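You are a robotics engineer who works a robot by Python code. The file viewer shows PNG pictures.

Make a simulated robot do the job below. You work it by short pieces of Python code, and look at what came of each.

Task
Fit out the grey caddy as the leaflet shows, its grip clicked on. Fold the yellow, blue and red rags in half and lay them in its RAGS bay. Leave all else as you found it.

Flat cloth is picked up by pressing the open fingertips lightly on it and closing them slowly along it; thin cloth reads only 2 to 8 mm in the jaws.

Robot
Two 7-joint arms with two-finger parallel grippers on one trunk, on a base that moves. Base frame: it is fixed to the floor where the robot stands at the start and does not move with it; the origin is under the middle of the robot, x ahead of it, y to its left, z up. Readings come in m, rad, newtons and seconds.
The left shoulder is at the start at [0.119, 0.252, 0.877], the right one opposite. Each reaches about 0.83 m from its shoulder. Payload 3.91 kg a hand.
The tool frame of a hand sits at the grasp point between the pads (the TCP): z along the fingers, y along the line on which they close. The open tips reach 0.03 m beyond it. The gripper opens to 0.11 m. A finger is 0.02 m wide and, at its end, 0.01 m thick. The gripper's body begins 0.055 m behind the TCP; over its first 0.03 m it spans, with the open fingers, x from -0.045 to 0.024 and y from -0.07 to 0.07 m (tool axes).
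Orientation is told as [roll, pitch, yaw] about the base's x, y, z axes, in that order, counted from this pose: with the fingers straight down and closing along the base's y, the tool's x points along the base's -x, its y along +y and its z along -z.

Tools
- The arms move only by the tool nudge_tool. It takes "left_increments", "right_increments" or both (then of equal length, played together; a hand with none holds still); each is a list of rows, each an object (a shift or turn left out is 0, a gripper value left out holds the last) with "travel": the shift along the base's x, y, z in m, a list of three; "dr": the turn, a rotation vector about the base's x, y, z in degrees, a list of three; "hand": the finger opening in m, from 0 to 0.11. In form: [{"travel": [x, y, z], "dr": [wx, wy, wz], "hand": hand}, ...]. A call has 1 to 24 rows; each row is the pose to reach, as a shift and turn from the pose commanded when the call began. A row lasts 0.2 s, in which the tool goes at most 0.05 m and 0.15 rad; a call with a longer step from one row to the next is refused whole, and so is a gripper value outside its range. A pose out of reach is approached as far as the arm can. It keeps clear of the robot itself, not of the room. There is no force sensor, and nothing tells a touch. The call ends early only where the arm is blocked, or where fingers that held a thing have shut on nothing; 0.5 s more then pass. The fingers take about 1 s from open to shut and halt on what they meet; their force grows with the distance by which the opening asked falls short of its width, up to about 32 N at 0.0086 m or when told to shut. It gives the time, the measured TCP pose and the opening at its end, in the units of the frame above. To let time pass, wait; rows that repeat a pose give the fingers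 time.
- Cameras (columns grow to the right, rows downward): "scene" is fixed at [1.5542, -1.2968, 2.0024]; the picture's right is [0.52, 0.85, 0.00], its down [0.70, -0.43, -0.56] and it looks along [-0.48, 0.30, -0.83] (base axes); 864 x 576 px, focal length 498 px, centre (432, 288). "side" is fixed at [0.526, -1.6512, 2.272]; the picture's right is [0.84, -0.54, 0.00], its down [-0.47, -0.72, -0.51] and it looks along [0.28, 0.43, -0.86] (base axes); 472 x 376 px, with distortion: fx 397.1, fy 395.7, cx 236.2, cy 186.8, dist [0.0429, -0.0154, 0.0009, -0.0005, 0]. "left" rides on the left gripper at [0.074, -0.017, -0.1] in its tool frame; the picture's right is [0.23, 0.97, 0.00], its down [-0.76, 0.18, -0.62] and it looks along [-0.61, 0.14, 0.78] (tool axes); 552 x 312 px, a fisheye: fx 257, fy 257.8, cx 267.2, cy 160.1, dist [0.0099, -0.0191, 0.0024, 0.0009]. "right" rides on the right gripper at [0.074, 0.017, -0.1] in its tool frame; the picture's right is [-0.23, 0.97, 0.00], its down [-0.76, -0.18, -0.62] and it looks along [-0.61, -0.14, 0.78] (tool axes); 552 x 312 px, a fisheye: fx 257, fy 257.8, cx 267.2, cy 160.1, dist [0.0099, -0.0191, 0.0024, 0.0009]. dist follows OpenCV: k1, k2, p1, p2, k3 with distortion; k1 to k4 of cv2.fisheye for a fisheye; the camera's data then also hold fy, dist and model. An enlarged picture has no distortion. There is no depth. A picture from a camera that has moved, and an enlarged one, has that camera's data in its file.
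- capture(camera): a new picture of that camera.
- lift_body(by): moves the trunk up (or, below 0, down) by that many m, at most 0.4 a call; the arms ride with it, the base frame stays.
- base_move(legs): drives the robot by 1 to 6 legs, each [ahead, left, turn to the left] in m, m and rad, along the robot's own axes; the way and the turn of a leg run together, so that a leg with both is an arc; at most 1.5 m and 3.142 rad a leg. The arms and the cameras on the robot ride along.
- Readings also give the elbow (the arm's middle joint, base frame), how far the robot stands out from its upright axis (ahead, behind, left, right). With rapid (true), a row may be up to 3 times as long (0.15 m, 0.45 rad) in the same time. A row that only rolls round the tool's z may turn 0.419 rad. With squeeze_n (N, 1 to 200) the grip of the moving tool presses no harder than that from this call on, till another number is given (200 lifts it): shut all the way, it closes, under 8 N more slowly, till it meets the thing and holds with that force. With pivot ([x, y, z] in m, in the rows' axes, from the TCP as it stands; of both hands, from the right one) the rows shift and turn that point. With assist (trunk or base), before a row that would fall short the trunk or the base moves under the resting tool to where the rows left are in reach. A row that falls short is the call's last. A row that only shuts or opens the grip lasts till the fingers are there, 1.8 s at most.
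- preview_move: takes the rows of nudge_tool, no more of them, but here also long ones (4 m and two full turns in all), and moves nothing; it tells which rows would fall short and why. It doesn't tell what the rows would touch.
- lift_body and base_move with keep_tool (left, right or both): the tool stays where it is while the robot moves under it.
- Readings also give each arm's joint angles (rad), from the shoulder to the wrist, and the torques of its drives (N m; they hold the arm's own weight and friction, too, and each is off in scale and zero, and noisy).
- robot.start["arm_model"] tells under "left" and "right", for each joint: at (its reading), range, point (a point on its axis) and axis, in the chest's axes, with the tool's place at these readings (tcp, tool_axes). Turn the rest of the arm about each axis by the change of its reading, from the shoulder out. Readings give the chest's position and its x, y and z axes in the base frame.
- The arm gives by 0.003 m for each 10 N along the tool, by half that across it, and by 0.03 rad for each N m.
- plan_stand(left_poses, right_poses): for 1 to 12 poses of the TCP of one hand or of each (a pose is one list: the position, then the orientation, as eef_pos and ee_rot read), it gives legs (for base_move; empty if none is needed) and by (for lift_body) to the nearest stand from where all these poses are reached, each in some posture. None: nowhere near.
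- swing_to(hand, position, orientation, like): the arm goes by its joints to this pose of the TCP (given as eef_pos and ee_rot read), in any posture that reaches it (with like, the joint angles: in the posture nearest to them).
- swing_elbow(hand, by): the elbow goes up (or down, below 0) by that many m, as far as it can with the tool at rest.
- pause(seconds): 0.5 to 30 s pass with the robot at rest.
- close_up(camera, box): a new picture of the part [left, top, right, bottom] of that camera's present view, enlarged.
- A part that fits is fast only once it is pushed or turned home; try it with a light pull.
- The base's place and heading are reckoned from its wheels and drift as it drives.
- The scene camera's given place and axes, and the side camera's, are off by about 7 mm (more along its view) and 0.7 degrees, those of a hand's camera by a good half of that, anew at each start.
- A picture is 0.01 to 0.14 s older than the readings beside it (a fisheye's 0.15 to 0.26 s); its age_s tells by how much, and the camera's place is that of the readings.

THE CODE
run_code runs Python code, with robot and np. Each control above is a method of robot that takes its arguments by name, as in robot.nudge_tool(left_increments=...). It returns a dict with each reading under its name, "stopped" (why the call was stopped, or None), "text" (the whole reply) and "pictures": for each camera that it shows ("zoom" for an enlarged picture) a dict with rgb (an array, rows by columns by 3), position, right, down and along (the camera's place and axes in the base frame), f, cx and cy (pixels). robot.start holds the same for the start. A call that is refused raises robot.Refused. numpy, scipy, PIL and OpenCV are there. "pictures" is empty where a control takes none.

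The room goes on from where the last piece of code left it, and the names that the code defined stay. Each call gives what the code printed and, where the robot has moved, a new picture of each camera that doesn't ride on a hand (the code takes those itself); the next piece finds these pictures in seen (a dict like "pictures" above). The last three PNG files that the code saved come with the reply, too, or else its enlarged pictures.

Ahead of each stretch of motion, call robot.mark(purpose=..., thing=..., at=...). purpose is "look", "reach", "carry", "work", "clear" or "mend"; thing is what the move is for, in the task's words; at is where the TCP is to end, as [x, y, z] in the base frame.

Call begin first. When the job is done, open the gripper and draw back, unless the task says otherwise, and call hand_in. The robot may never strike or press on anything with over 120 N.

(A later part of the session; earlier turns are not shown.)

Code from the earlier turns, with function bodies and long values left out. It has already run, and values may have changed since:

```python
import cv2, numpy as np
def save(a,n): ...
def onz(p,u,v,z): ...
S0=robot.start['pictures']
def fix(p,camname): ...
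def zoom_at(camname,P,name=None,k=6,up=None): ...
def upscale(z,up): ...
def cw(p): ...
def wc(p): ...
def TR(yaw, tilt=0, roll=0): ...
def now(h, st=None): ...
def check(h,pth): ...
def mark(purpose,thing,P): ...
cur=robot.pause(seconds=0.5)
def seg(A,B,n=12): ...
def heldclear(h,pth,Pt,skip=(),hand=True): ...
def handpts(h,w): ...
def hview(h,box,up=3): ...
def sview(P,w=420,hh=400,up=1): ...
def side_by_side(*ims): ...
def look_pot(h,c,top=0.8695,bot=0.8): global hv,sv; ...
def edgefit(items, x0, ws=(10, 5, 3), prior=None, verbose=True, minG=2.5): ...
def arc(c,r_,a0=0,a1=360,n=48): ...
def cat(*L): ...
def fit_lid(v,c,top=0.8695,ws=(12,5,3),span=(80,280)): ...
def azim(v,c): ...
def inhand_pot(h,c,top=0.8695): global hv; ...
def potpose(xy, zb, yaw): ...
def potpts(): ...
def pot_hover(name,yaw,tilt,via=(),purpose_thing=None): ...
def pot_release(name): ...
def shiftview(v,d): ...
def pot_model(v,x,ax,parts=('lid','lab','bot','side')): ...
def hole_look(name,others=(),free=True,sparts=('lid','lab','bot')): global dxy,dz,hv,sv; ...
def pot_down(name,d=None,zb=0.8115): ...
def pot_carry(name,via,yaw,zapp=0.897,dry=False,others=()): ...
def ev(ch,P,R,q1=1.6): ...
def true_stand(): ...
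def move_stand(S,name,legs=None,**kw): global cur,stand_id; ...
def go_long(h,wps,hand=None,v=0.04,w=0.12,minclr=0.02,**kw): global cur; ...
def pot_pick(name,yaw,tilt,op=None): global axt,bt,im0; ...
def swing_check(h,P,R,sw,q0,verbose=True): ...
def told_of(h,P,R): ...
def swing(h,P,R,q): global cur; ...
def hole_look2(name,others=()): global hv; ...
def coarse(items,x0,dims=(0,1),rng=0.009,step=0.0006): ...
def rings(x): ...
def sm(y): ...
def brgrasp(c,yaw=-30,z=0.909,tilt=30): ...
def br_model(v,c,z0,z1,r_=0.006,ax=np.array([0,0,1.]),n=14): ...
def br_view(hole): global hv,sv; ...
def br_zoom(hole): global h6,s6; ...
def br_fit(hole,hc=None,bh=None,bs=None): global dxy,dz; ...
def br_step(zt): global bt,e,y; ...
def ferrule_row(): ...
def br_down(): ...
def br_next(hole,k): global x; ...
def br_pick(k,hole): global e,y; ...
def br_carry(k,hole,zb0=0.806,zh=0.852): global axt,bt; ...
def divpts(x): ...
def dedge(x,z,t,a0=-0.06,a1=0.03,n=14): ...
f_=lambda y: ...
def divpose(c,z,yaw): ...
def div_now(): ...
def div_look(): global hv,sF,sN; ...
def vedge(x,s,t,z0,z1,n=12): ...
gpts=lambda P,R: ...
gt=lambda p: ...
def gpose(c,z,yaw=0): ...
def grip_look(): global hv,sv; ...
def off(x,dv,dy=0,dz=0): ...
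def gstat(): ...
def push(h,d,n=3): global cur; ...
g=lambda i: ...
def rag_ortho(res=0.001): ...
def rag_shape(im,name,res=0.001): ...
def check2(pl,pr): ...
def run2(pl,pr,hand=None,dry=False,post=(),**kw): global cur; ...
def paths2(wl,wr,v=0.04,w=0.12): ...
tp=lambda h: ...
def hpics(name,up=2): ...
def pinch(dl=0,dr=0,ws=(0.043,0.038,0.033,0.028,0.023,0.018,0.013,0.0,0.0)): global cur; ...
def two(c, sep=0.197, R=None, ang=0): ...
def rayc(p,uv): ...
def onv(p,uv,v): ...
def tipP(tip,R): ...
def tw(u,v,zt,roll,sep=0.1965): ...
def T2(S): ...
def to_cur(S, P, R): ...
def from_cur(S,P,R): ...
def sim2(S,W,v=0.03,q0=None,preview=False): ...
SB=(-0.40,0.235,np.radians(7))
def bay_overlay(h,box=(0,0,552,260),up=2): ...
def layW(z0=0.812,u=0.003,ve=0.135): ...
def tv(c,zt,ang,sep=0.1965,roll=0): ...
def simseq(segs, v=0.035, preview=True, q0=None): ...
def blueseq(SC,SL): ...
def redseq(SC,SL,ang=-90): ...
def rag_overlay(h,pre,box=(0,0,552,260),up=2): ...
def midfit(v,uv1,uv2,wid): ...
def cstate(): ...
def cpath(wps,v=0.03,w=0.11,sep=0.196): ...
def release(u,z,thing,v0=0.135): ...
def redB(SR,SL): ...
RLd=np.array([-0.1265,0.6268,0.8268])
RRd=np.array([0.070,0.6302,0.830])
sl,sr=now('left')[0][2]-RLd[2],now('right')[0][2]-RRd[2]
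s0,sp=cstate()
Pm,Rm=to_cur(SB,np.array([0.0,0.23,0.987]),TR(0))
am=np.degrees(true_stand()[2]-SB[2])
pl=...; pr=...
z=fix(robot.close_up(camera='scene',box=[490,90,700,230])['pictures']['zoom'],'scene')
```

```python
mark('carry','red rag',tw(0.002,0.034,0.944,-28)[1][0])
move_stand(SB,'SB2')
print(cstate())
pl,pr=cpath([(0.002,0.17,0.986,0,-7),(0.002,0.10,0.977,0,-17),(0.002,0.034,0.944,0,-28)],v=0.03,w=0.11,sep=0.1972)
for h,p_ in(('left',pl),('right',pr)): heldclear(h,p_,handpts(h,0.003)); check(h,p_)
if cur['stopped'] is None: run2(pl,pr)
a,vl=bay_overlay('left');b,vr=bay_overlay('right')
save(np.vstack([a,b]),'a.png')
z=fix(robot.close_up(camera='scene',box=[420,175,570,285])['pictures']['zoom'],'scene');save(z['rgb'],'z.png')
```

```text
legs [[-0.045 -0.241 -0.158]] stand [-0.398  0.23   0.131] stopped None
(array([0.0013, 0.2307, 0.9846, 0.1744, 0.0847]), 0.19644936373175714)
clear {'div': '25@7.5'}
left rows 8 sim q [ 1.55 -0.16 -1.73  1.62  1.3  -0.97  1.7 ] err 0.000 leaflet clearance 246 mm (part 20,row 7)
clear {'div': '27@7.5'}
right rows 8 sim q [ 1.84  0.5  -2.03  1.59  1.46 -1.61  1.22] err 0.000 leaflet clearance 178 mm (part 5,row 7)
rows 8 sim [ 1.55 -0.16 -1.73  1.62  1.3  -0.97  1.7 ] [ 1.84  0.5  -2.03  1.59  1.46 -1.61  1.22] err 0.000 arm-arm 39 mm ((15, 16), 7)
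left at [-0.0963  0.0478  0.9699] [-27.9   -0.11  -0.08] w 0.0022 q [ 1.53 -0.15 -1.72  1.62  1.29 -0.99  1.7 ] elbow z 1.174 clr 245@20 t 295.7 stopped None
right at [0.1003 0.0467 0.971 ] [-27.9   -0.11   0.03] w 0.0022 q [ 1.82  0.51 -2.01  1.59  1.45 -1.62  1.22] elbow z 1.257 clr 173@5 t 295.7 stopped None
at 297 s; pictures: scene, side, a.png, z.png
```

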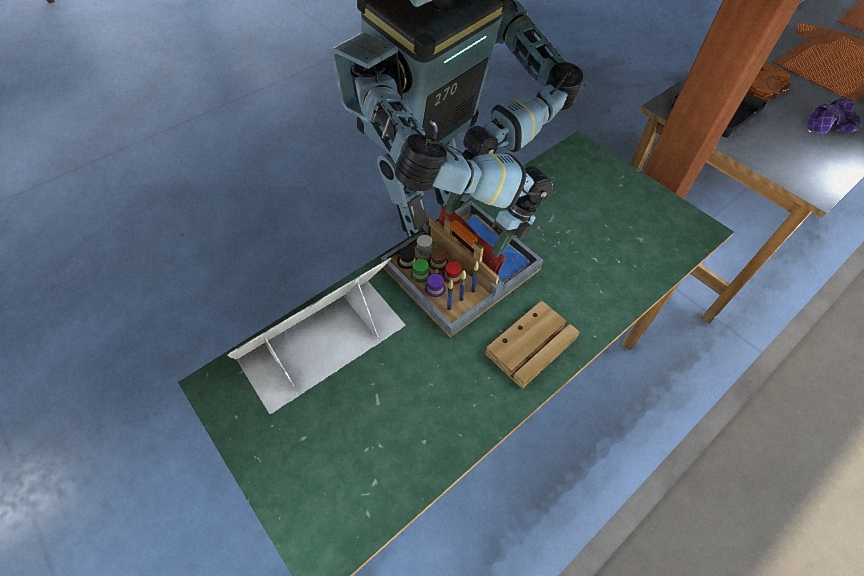

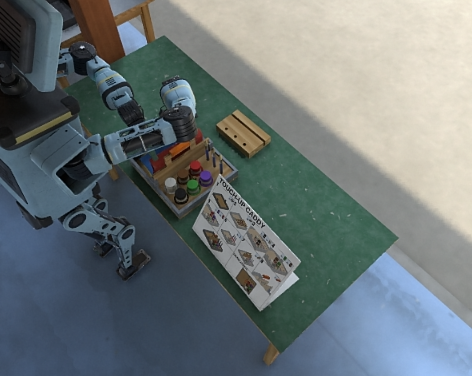

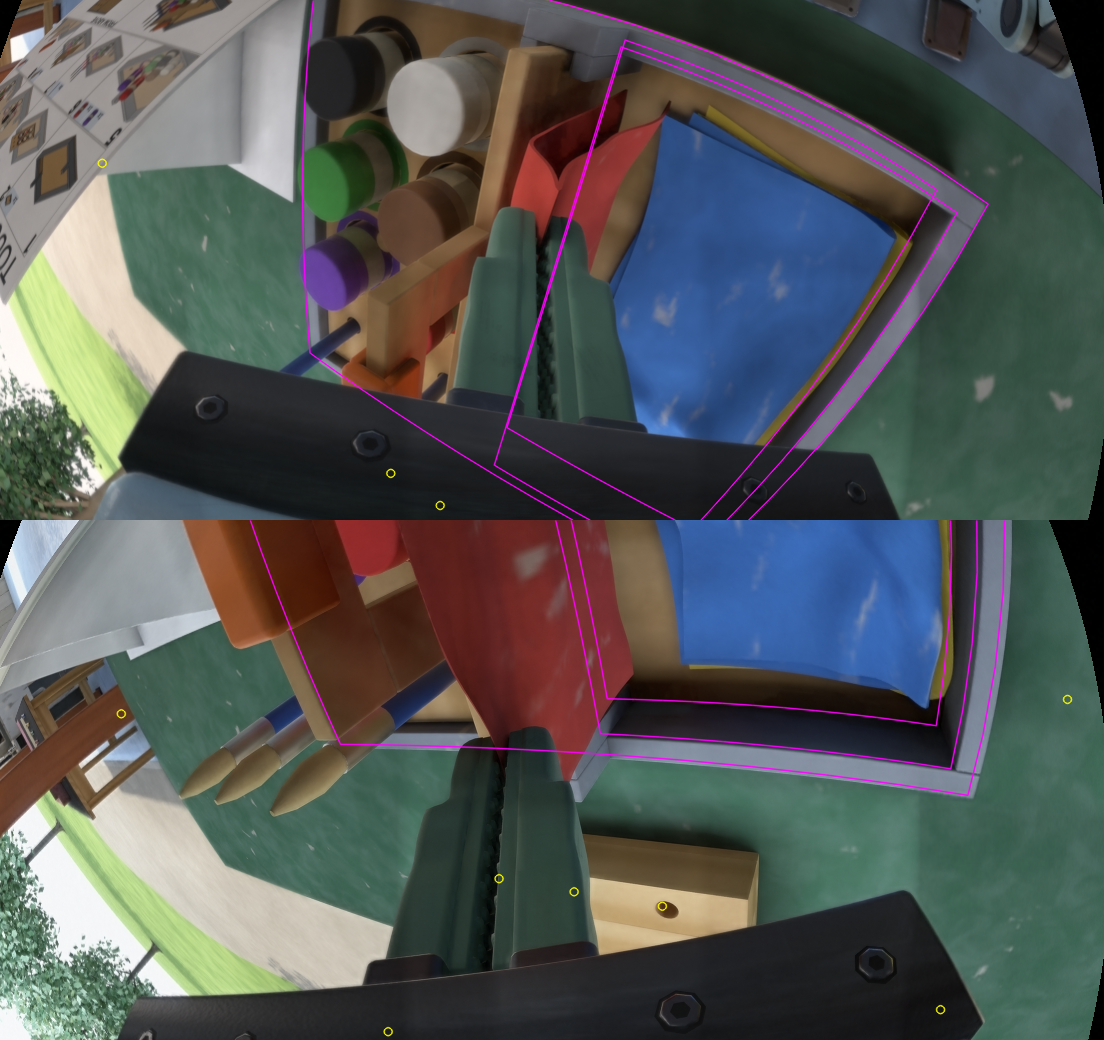

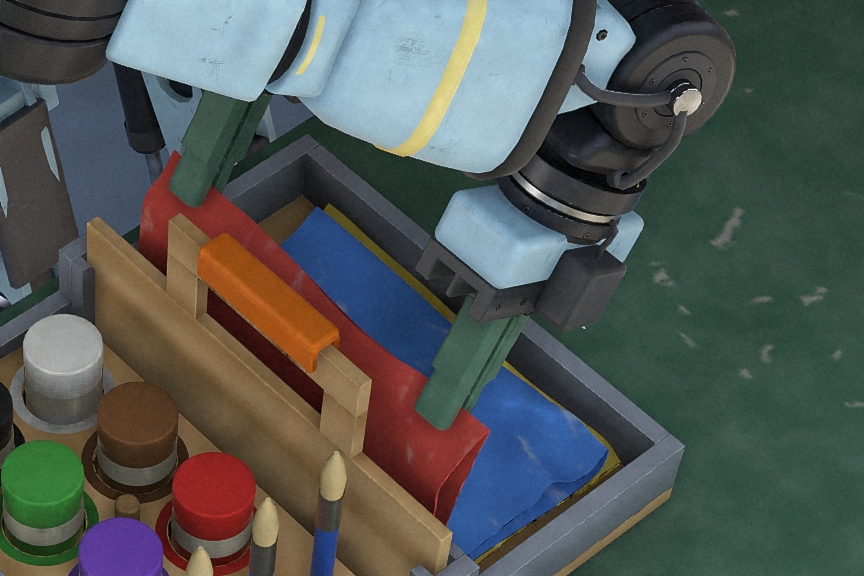

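```python
for v_,uv in((vl,(627,91)),(vl,(668,113)),(vl,(669,101)),(vr,(633,153))):
    print([wc(onz(v_,uv[0],uv[1],z_)).round(4) for z_ in(0.815,0.825,0.835)])
print('blue corners',[wc(onz(v_,*uv,0.817)).round(4) for v_,uv in((vl,(665,117)),(vl,(693,113)),(vr,(682,144)))])
vl2=hview('left',[250,20,370,150],6);vr2=hview('right',[220,0,350,130],6)
save(side_by_side(vl2['rgb'],vr2['rgb']),'a.png')
z2=zoom_at('side',cw(np.array([-0.08,0.04,0.86])),None,6,up=2);save(z2['rgb'],'z2.png')
```

```text
[array([-0.121 ,  0.0117,  0.815 ]), array([-0.1229,  0.0144,  0.825 ]), array([-0.1248,  0.0171,  0.835 ])]
[array([-0.1182,  0.0344,  0.815 ]), array([-0.1202,  0.0362,  0.825 ]), array([-0.1222,  0.038 ,  0.835 ])]
[array([-0.124,  0.033,  0.815]), array([-0.1258,  0.0348,  0.825 ]), array([-0.1275,  0.0367,  0.835 ])]
[array([0.1293, 0.0198, 0.815 ]), array([0.1252, 0.0236, 0.825 ]), array([0.121 , 0.0275, 0.835 ])]
blue corners [array([-0.1161,  0.0341,  0.817 ]), array([-0.1234,  0.0461,  0.817 ]), array([0.1235, 0.0456, 0.817 ])]
at 297 s; pictures: a.png, z2.png
```

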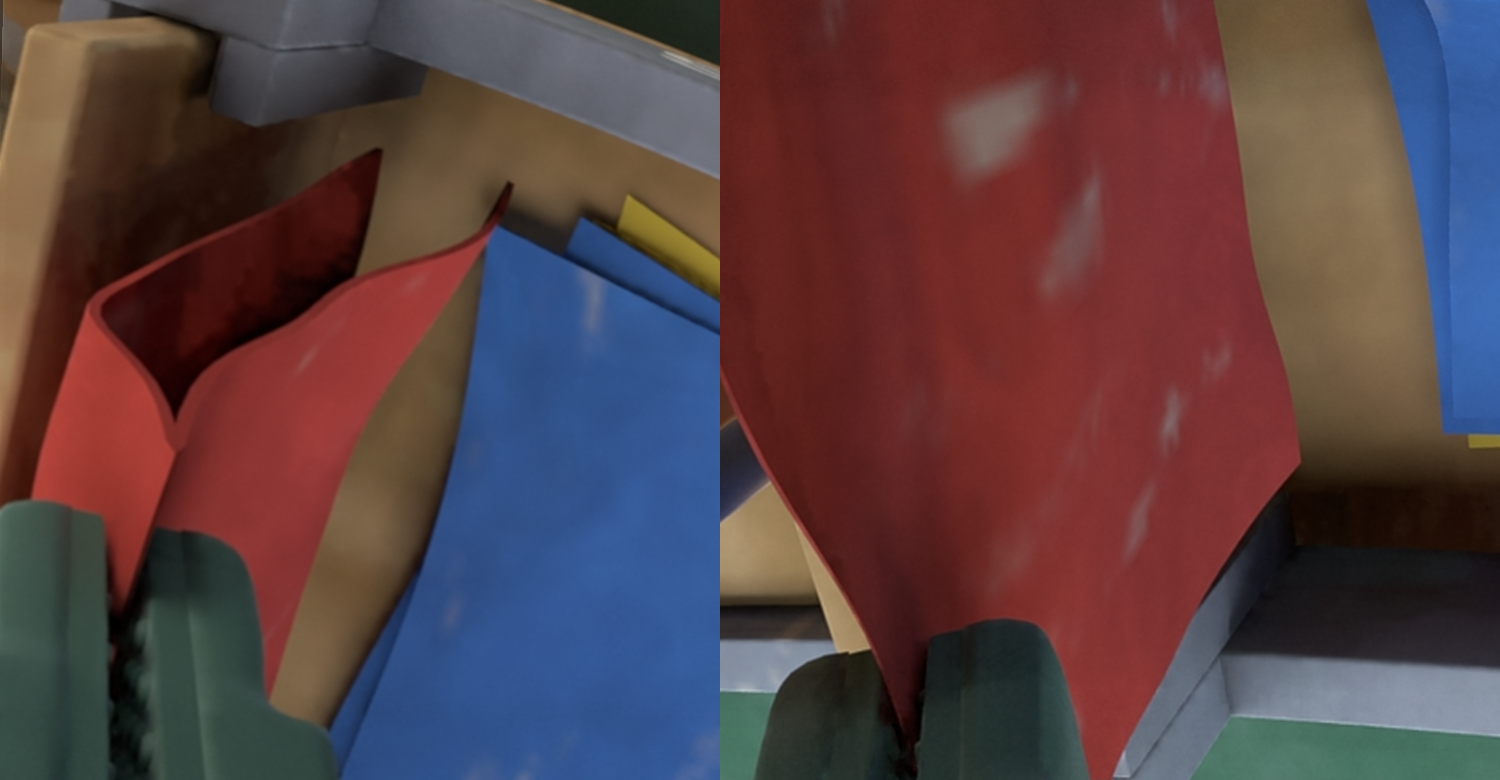

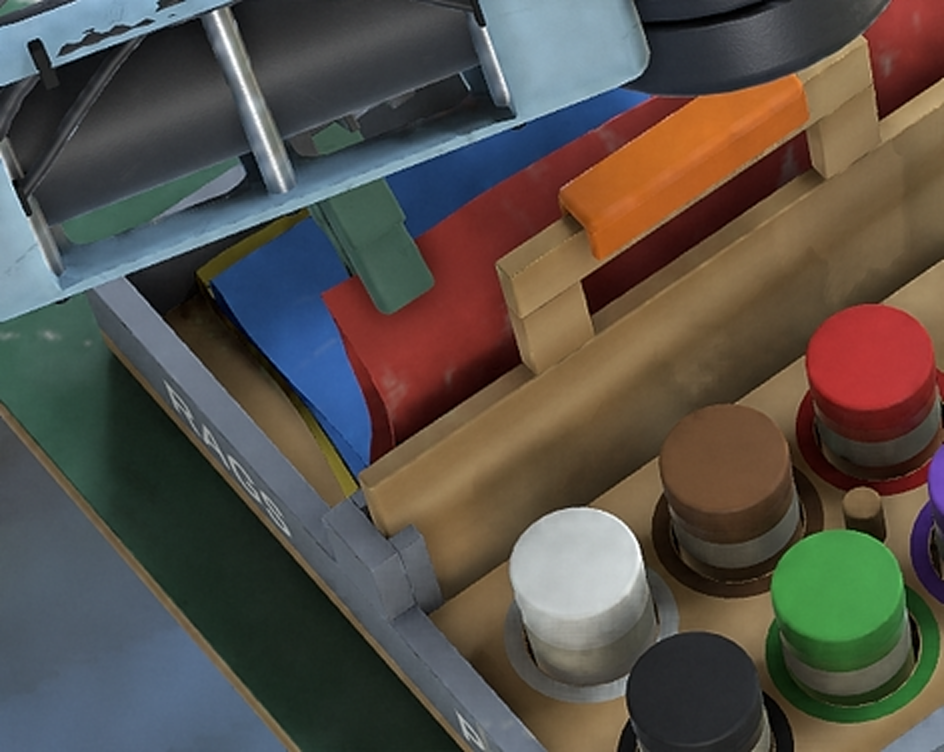

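```python
pl,pr=cpath([(0.001,0.044,0.929,0,-28),(0.001,0.065,0.908,0,-28),(0.001,0.095,0.880,0,-27),(0.001,0.124,0.854,0,-24),(0.001,0.140,0.842,0,-22)],v=0.014,sep=0.1972)
for h,p_ in(('left',pl),('right',pr)): heldclear(h,p_,handpts(h,0.003)); check(h,p_)
mark('work','red rag',pr[-1][0])
run2(pl,pr)
a,vl=bay_overlay('left');b,vr=bay_overlay('right')
save(np.vstack([vl['rgb'],vr['rgb']]),'a.png')
z=fix(robot.close_up(camera='scene',box=[420,180,570,285])['pictures']['zoom'],'scene');save(z['rgb'],'z.png')
```

```text
clear {'posts': '57@2.5', 'walls': '12@11.5', 'div': '26@0.0'}
left rows 12 sim q [ 1.44  0.07 -1.9   1.74  1.16 -0.92  1.66] err 0.000 leaflet clearance 249 mm (part 20,row 0)
clear {'posts': '56@2.5', 'walls': '12@11.5', 'div': '27@0.0'}
right rows 12 sim q [ 1.6   0.22 -1.98  1.27  1.42 -1.46  1.25] err 0.000 leaflet clearance 173 mm (part 5,row 1)
rows 12 sim [ 1.44  0.07 -1.9   1.74  1.16 -0.92  1.66] [ 1.6   0.22 -1.98  1.27  1.42 -1.46  1.25] err 0.000 arm-arm 39 mm ((15, 16), 10)
left at [-0.098   0.1509  0.8704] [-22.    -0.11   0.03] w 0.0022 q [ 1.45  0.06 -1.9   1.74  1.16 -0.91  1.67] elbow z 1.140 clr 343@20 t 299.9 stopped None
right at [0.0998 0.1512 0.8696] [-22.12   0.11  -0.25] w 0.0022 q [ 1.6   0.22 -2.    1.26  1.43 -1.46  1.25] elbow z 1.186 clr 197@5 t 299.9 stopped None
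at 300 s; pictures: scene, side, a.png, z.png
```

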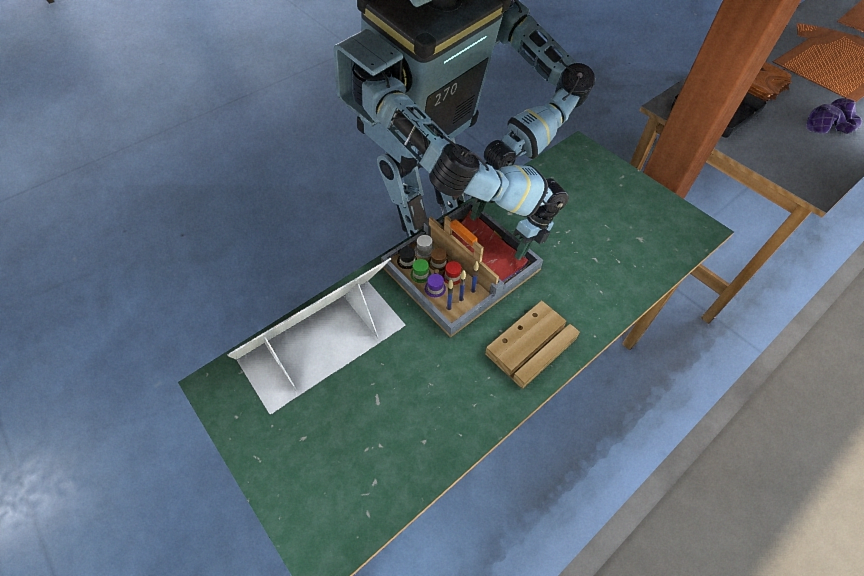

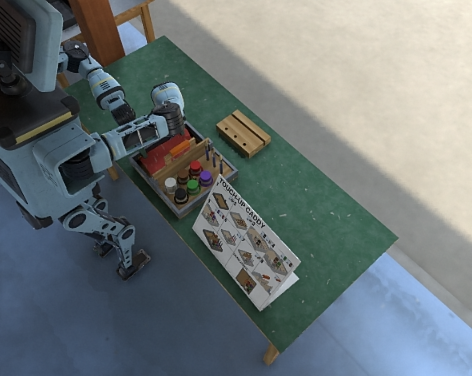

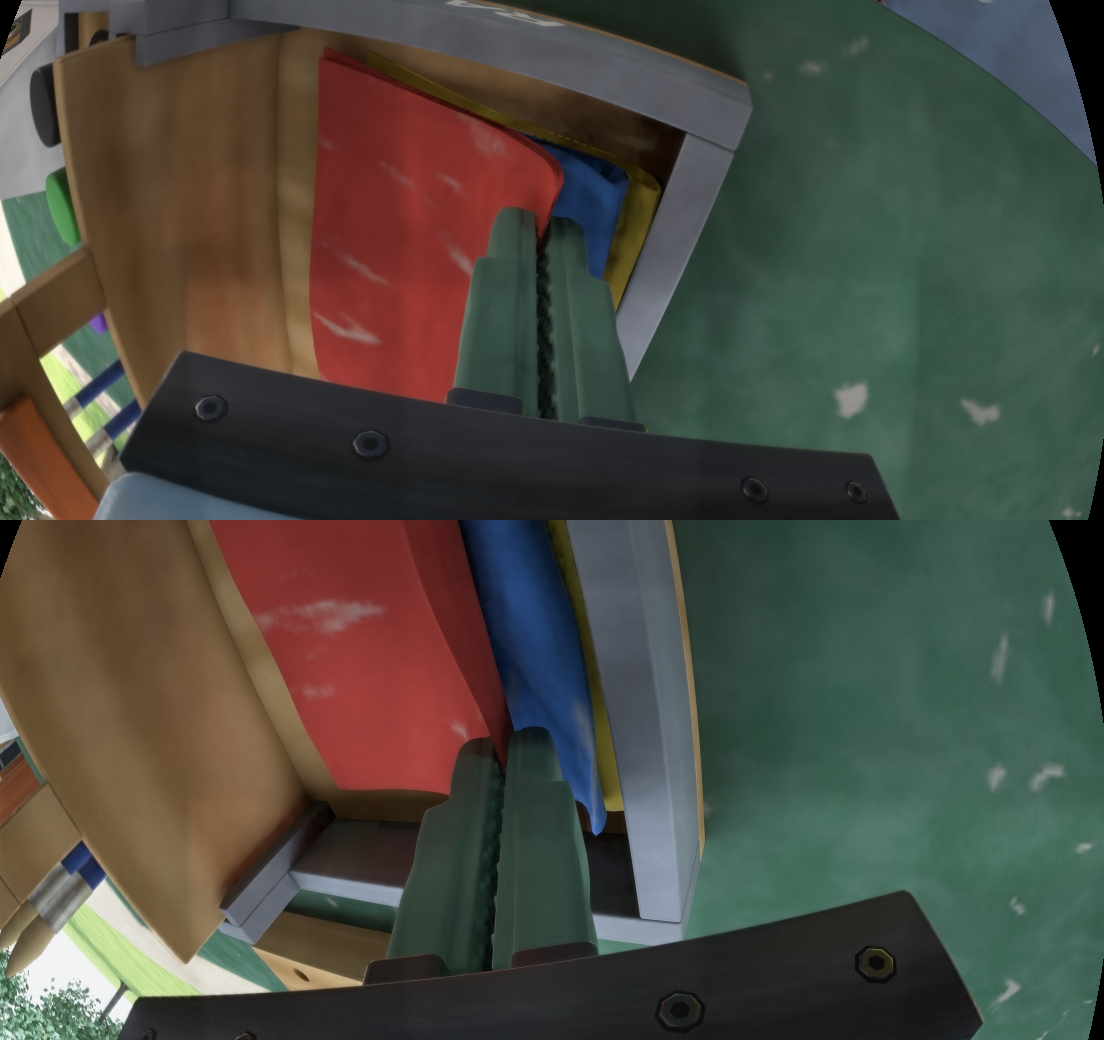

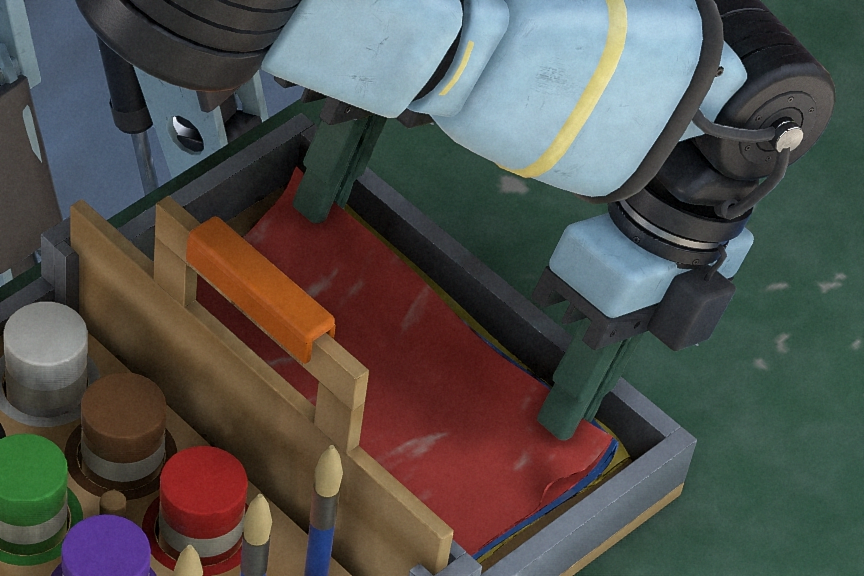

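```python
release(0.001,0.842,'red rag',v0=0.138)
a,vl=bay_overlay('left');b,vr=bay_overlay('right')
save(np.vstack([vl['rgb'],vr['rgb']]),'a.png')
z=fix(robot.close_up(camera='scene',box=[420,185,570,285])['pictures']['zoom'],'scene');save(z['rgb'],'z.png')
```

```text
clear {'walls': '7@0.0'}
clear {'walls': '7@0.0'}
rows 7 sim [ 1.71  0.02 -1.82  1.83  1.45 -1.27  1.71] [ 1.72  0.37 -1.82  1.48  1.54 -1.38  1.25] err 0.000 arm-arm 38 mm ((15, 16), 5)
left at [-0.0958  0.1885  0.9629] [-4.07  0.4   0.26] w 0.0482 q [ 1.71  0.02 -1.83  1.83  1.46 -1.26  1.71] elbow z 1.226 clr 366@14 t 301.9 stopped None
right at [0.1008 0.1885 0.9629] [-4.13  0.    0.32] w 0.048 q [ 1.72  0.37 -1.81  1.48  1.53 -1.39  1.24] elbow z 1.228 clr 181@5 t 301.9 stopped None
at 302 s; pictures: scene, side, a.png, z.png
```

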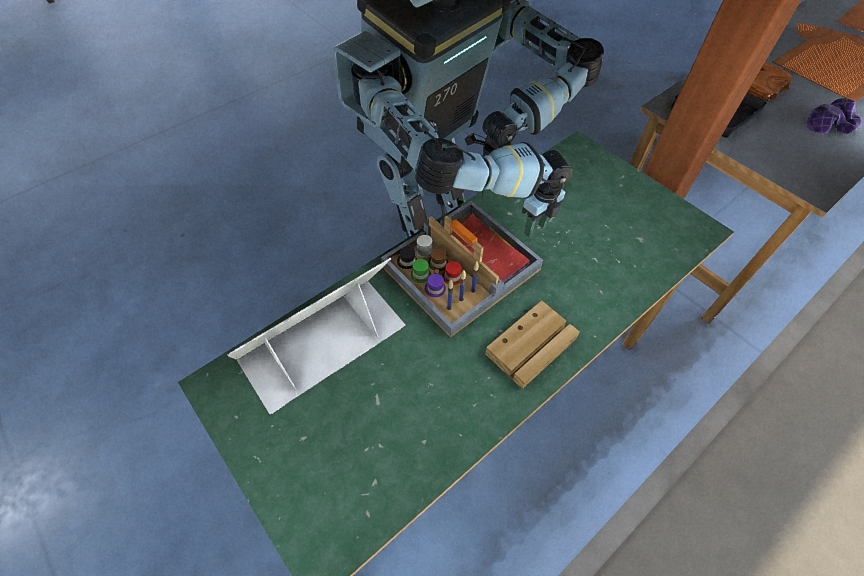

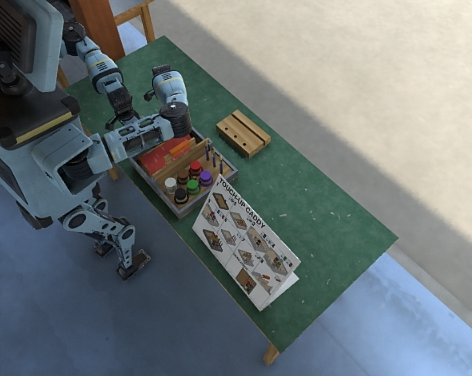

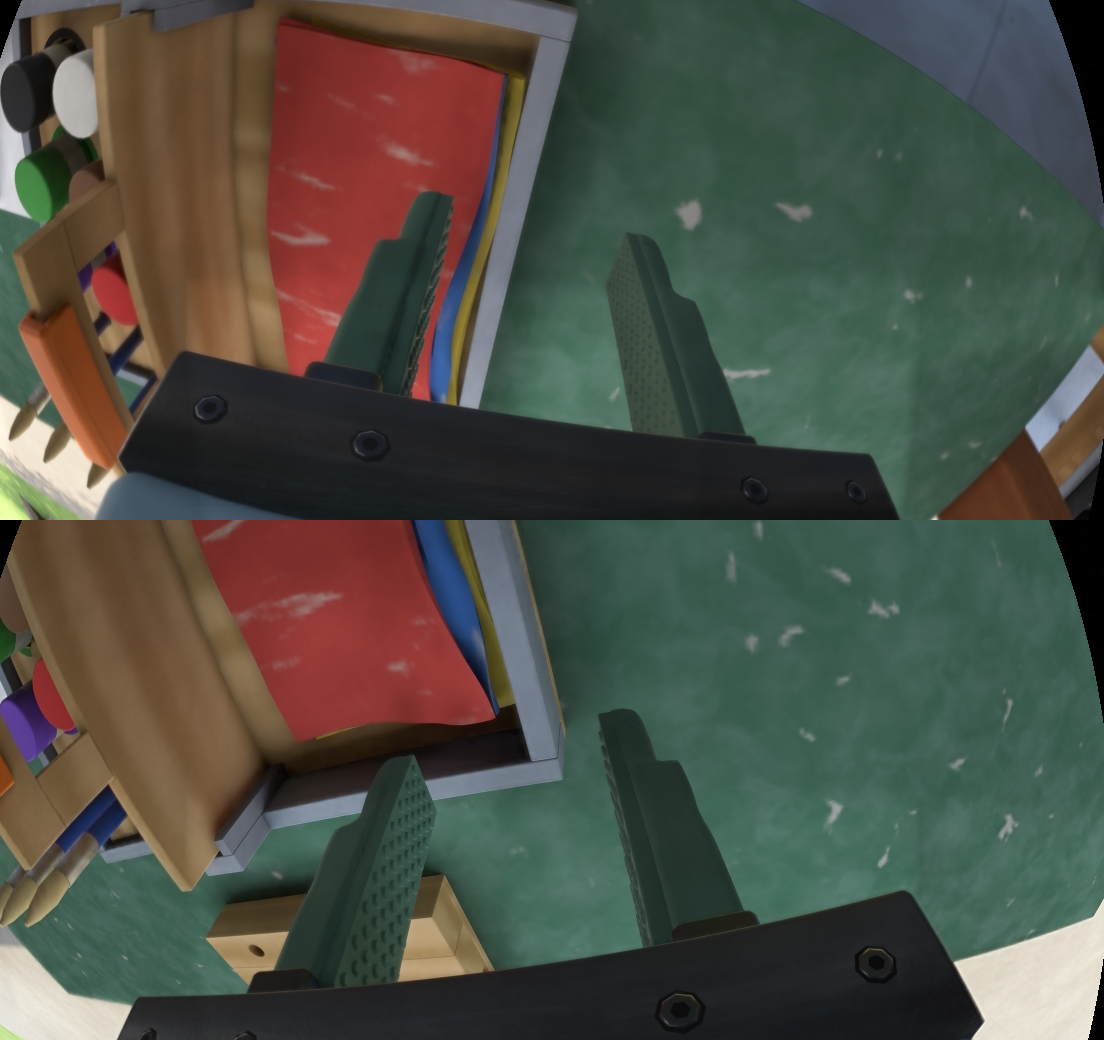

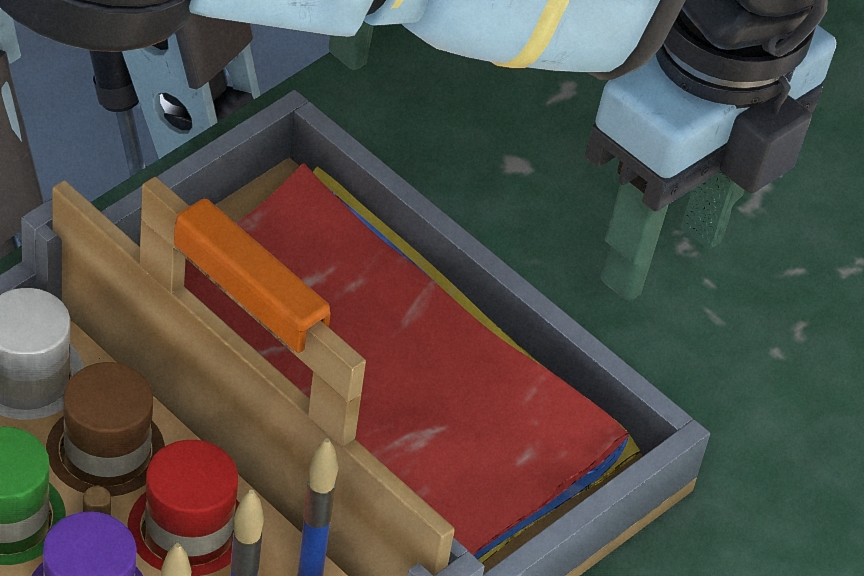

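```python
pl,pr=paths2([(np.array([-0.10,0.30,1.02]),TR(0)),(np.array([-0.08,0.47,1.05]),TR(-10))],[(np.array([0.08,0.23,1.03]),TR(0)),(np.array([0.04,0.28,1.09]),TR(5))],v=0.042)
mark('clear','grey caddy',pr[-1][0])
run2(pl,pr,hand=0.09)
z=fix(robot.close_up(camera='scene',box=[365,185,590,340])['pictures']['zoom'],'scene');save(z['rgb'],'z.png')
z2=fix(robot.close_up(camera='side',box=[185,170,310,315])['pictures']['zoom'],'side');save(upscale(z2,3)['rgb'],'z2.png')
save(np.vstack([side_by_side(S0['scene']['rgb'],robot.capture(camera='scene')['pictures']['scene']['rgb'])]),'cmp.png')
```

```text
rows 9 sim [ 1.95  0.87 -1.82  2.23  1.61 -1.41  1.05] [ 1.89  0.23 -1.65  1.58  1.7  -1.52  1.38] err 0.000 arm-arm 34 mm ((15, 16), 1)
left at [-0.0791  0.4699  1.0496] [ -0.11  -0.4  -10.05] w 0.0904 q [ 1.94  0.87 -1.82  2.23  1.6  -1.41  1.04] elbow z 1.285 clr 646@14 t 304.2 stopped None
right at [0.0397 0.2791 1.09  ] [ 0.   -0.17  4.73] w 0.0902 q [ 1.89  0.23 -1.65  1.58  1.7  -1.52  1.39] elbow z 1.290 clr 257@5 t 304.2 stopped None
at 304 s; pictures: scene, side, z.png, z2.png, cmp.png
```

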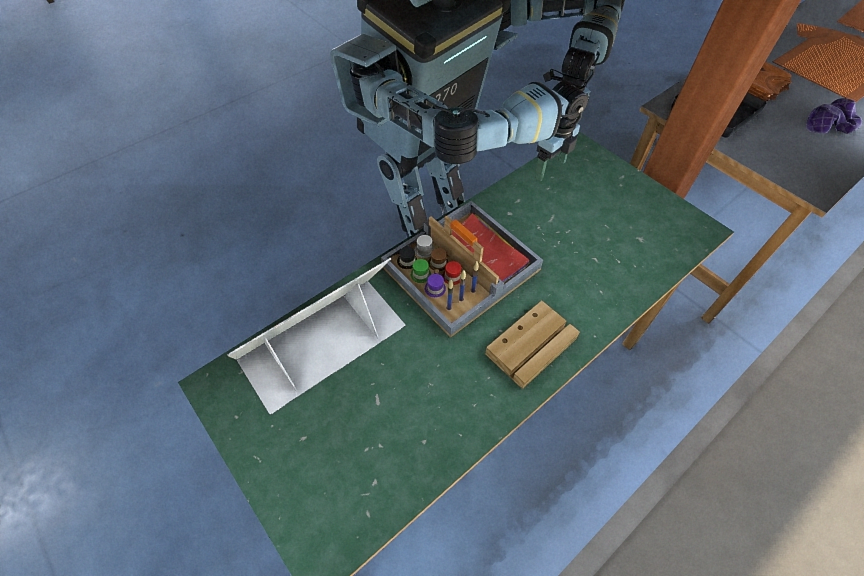

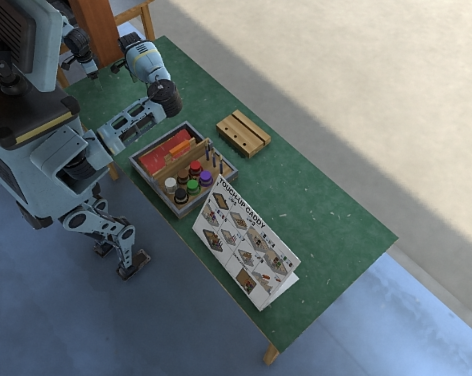

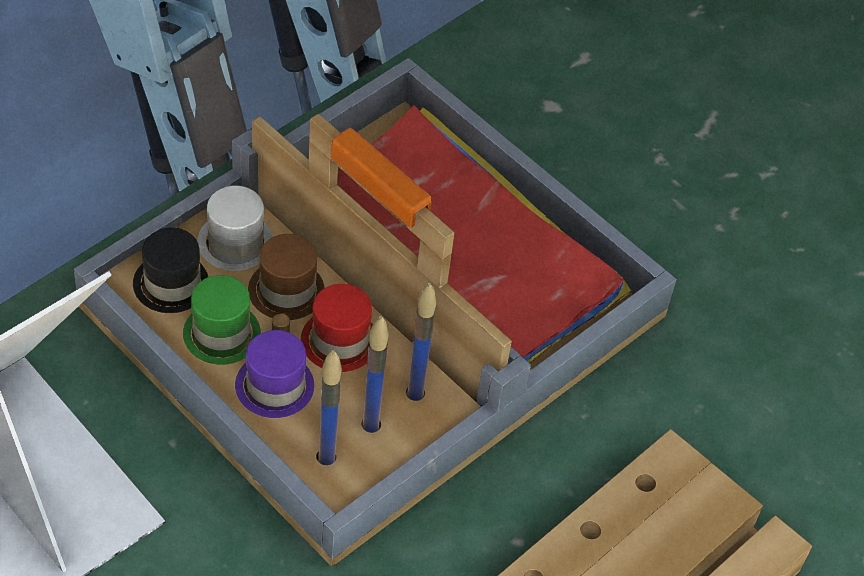

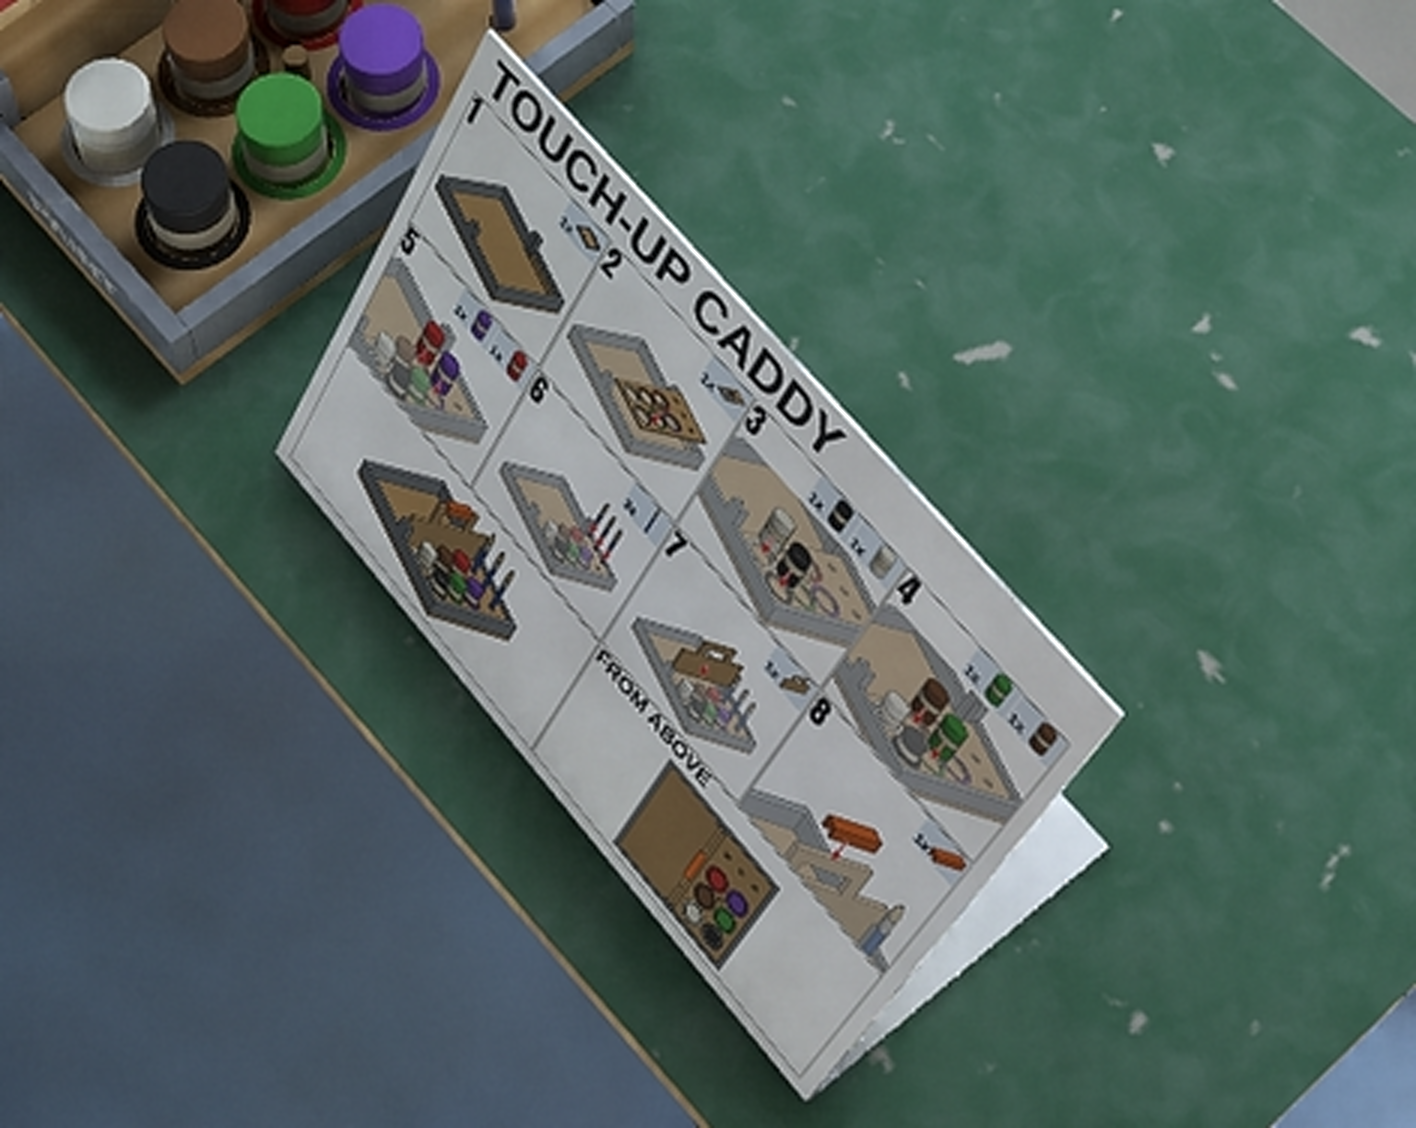

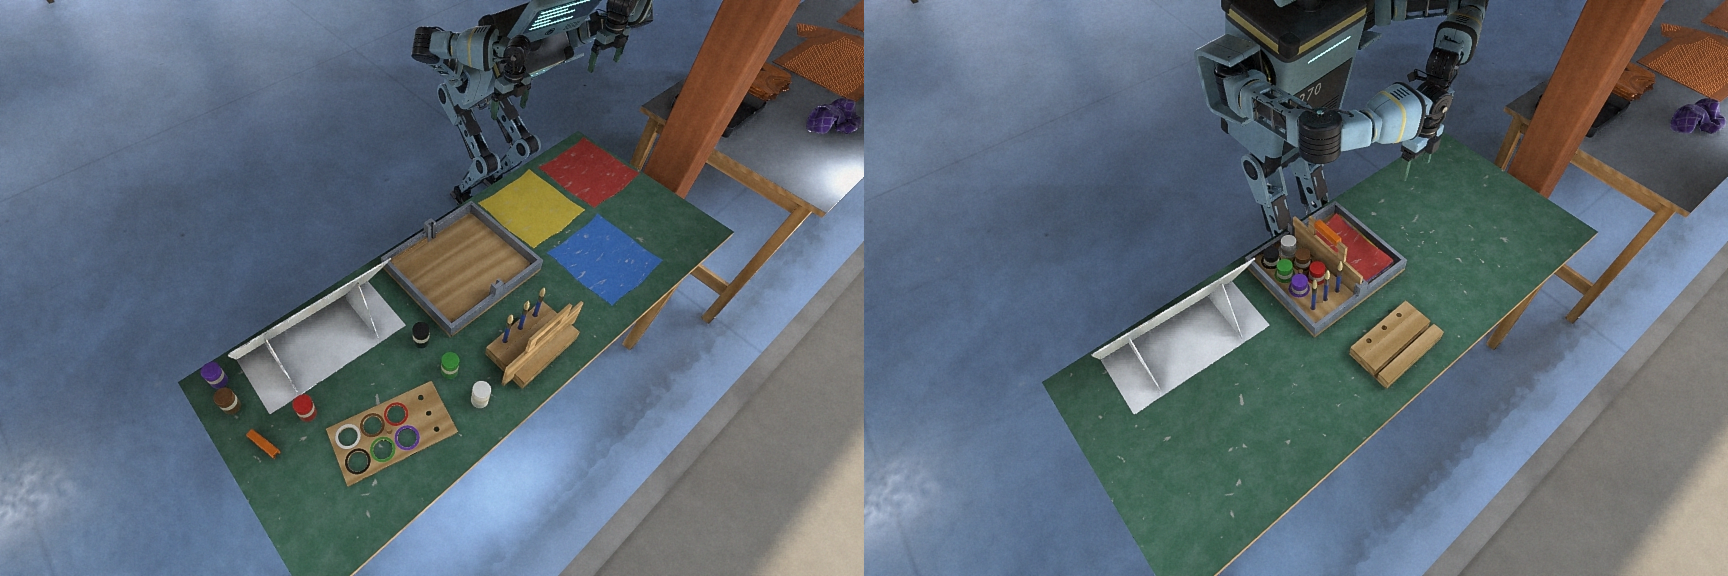

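Request:
hand_in()

```text
Handed in.
```

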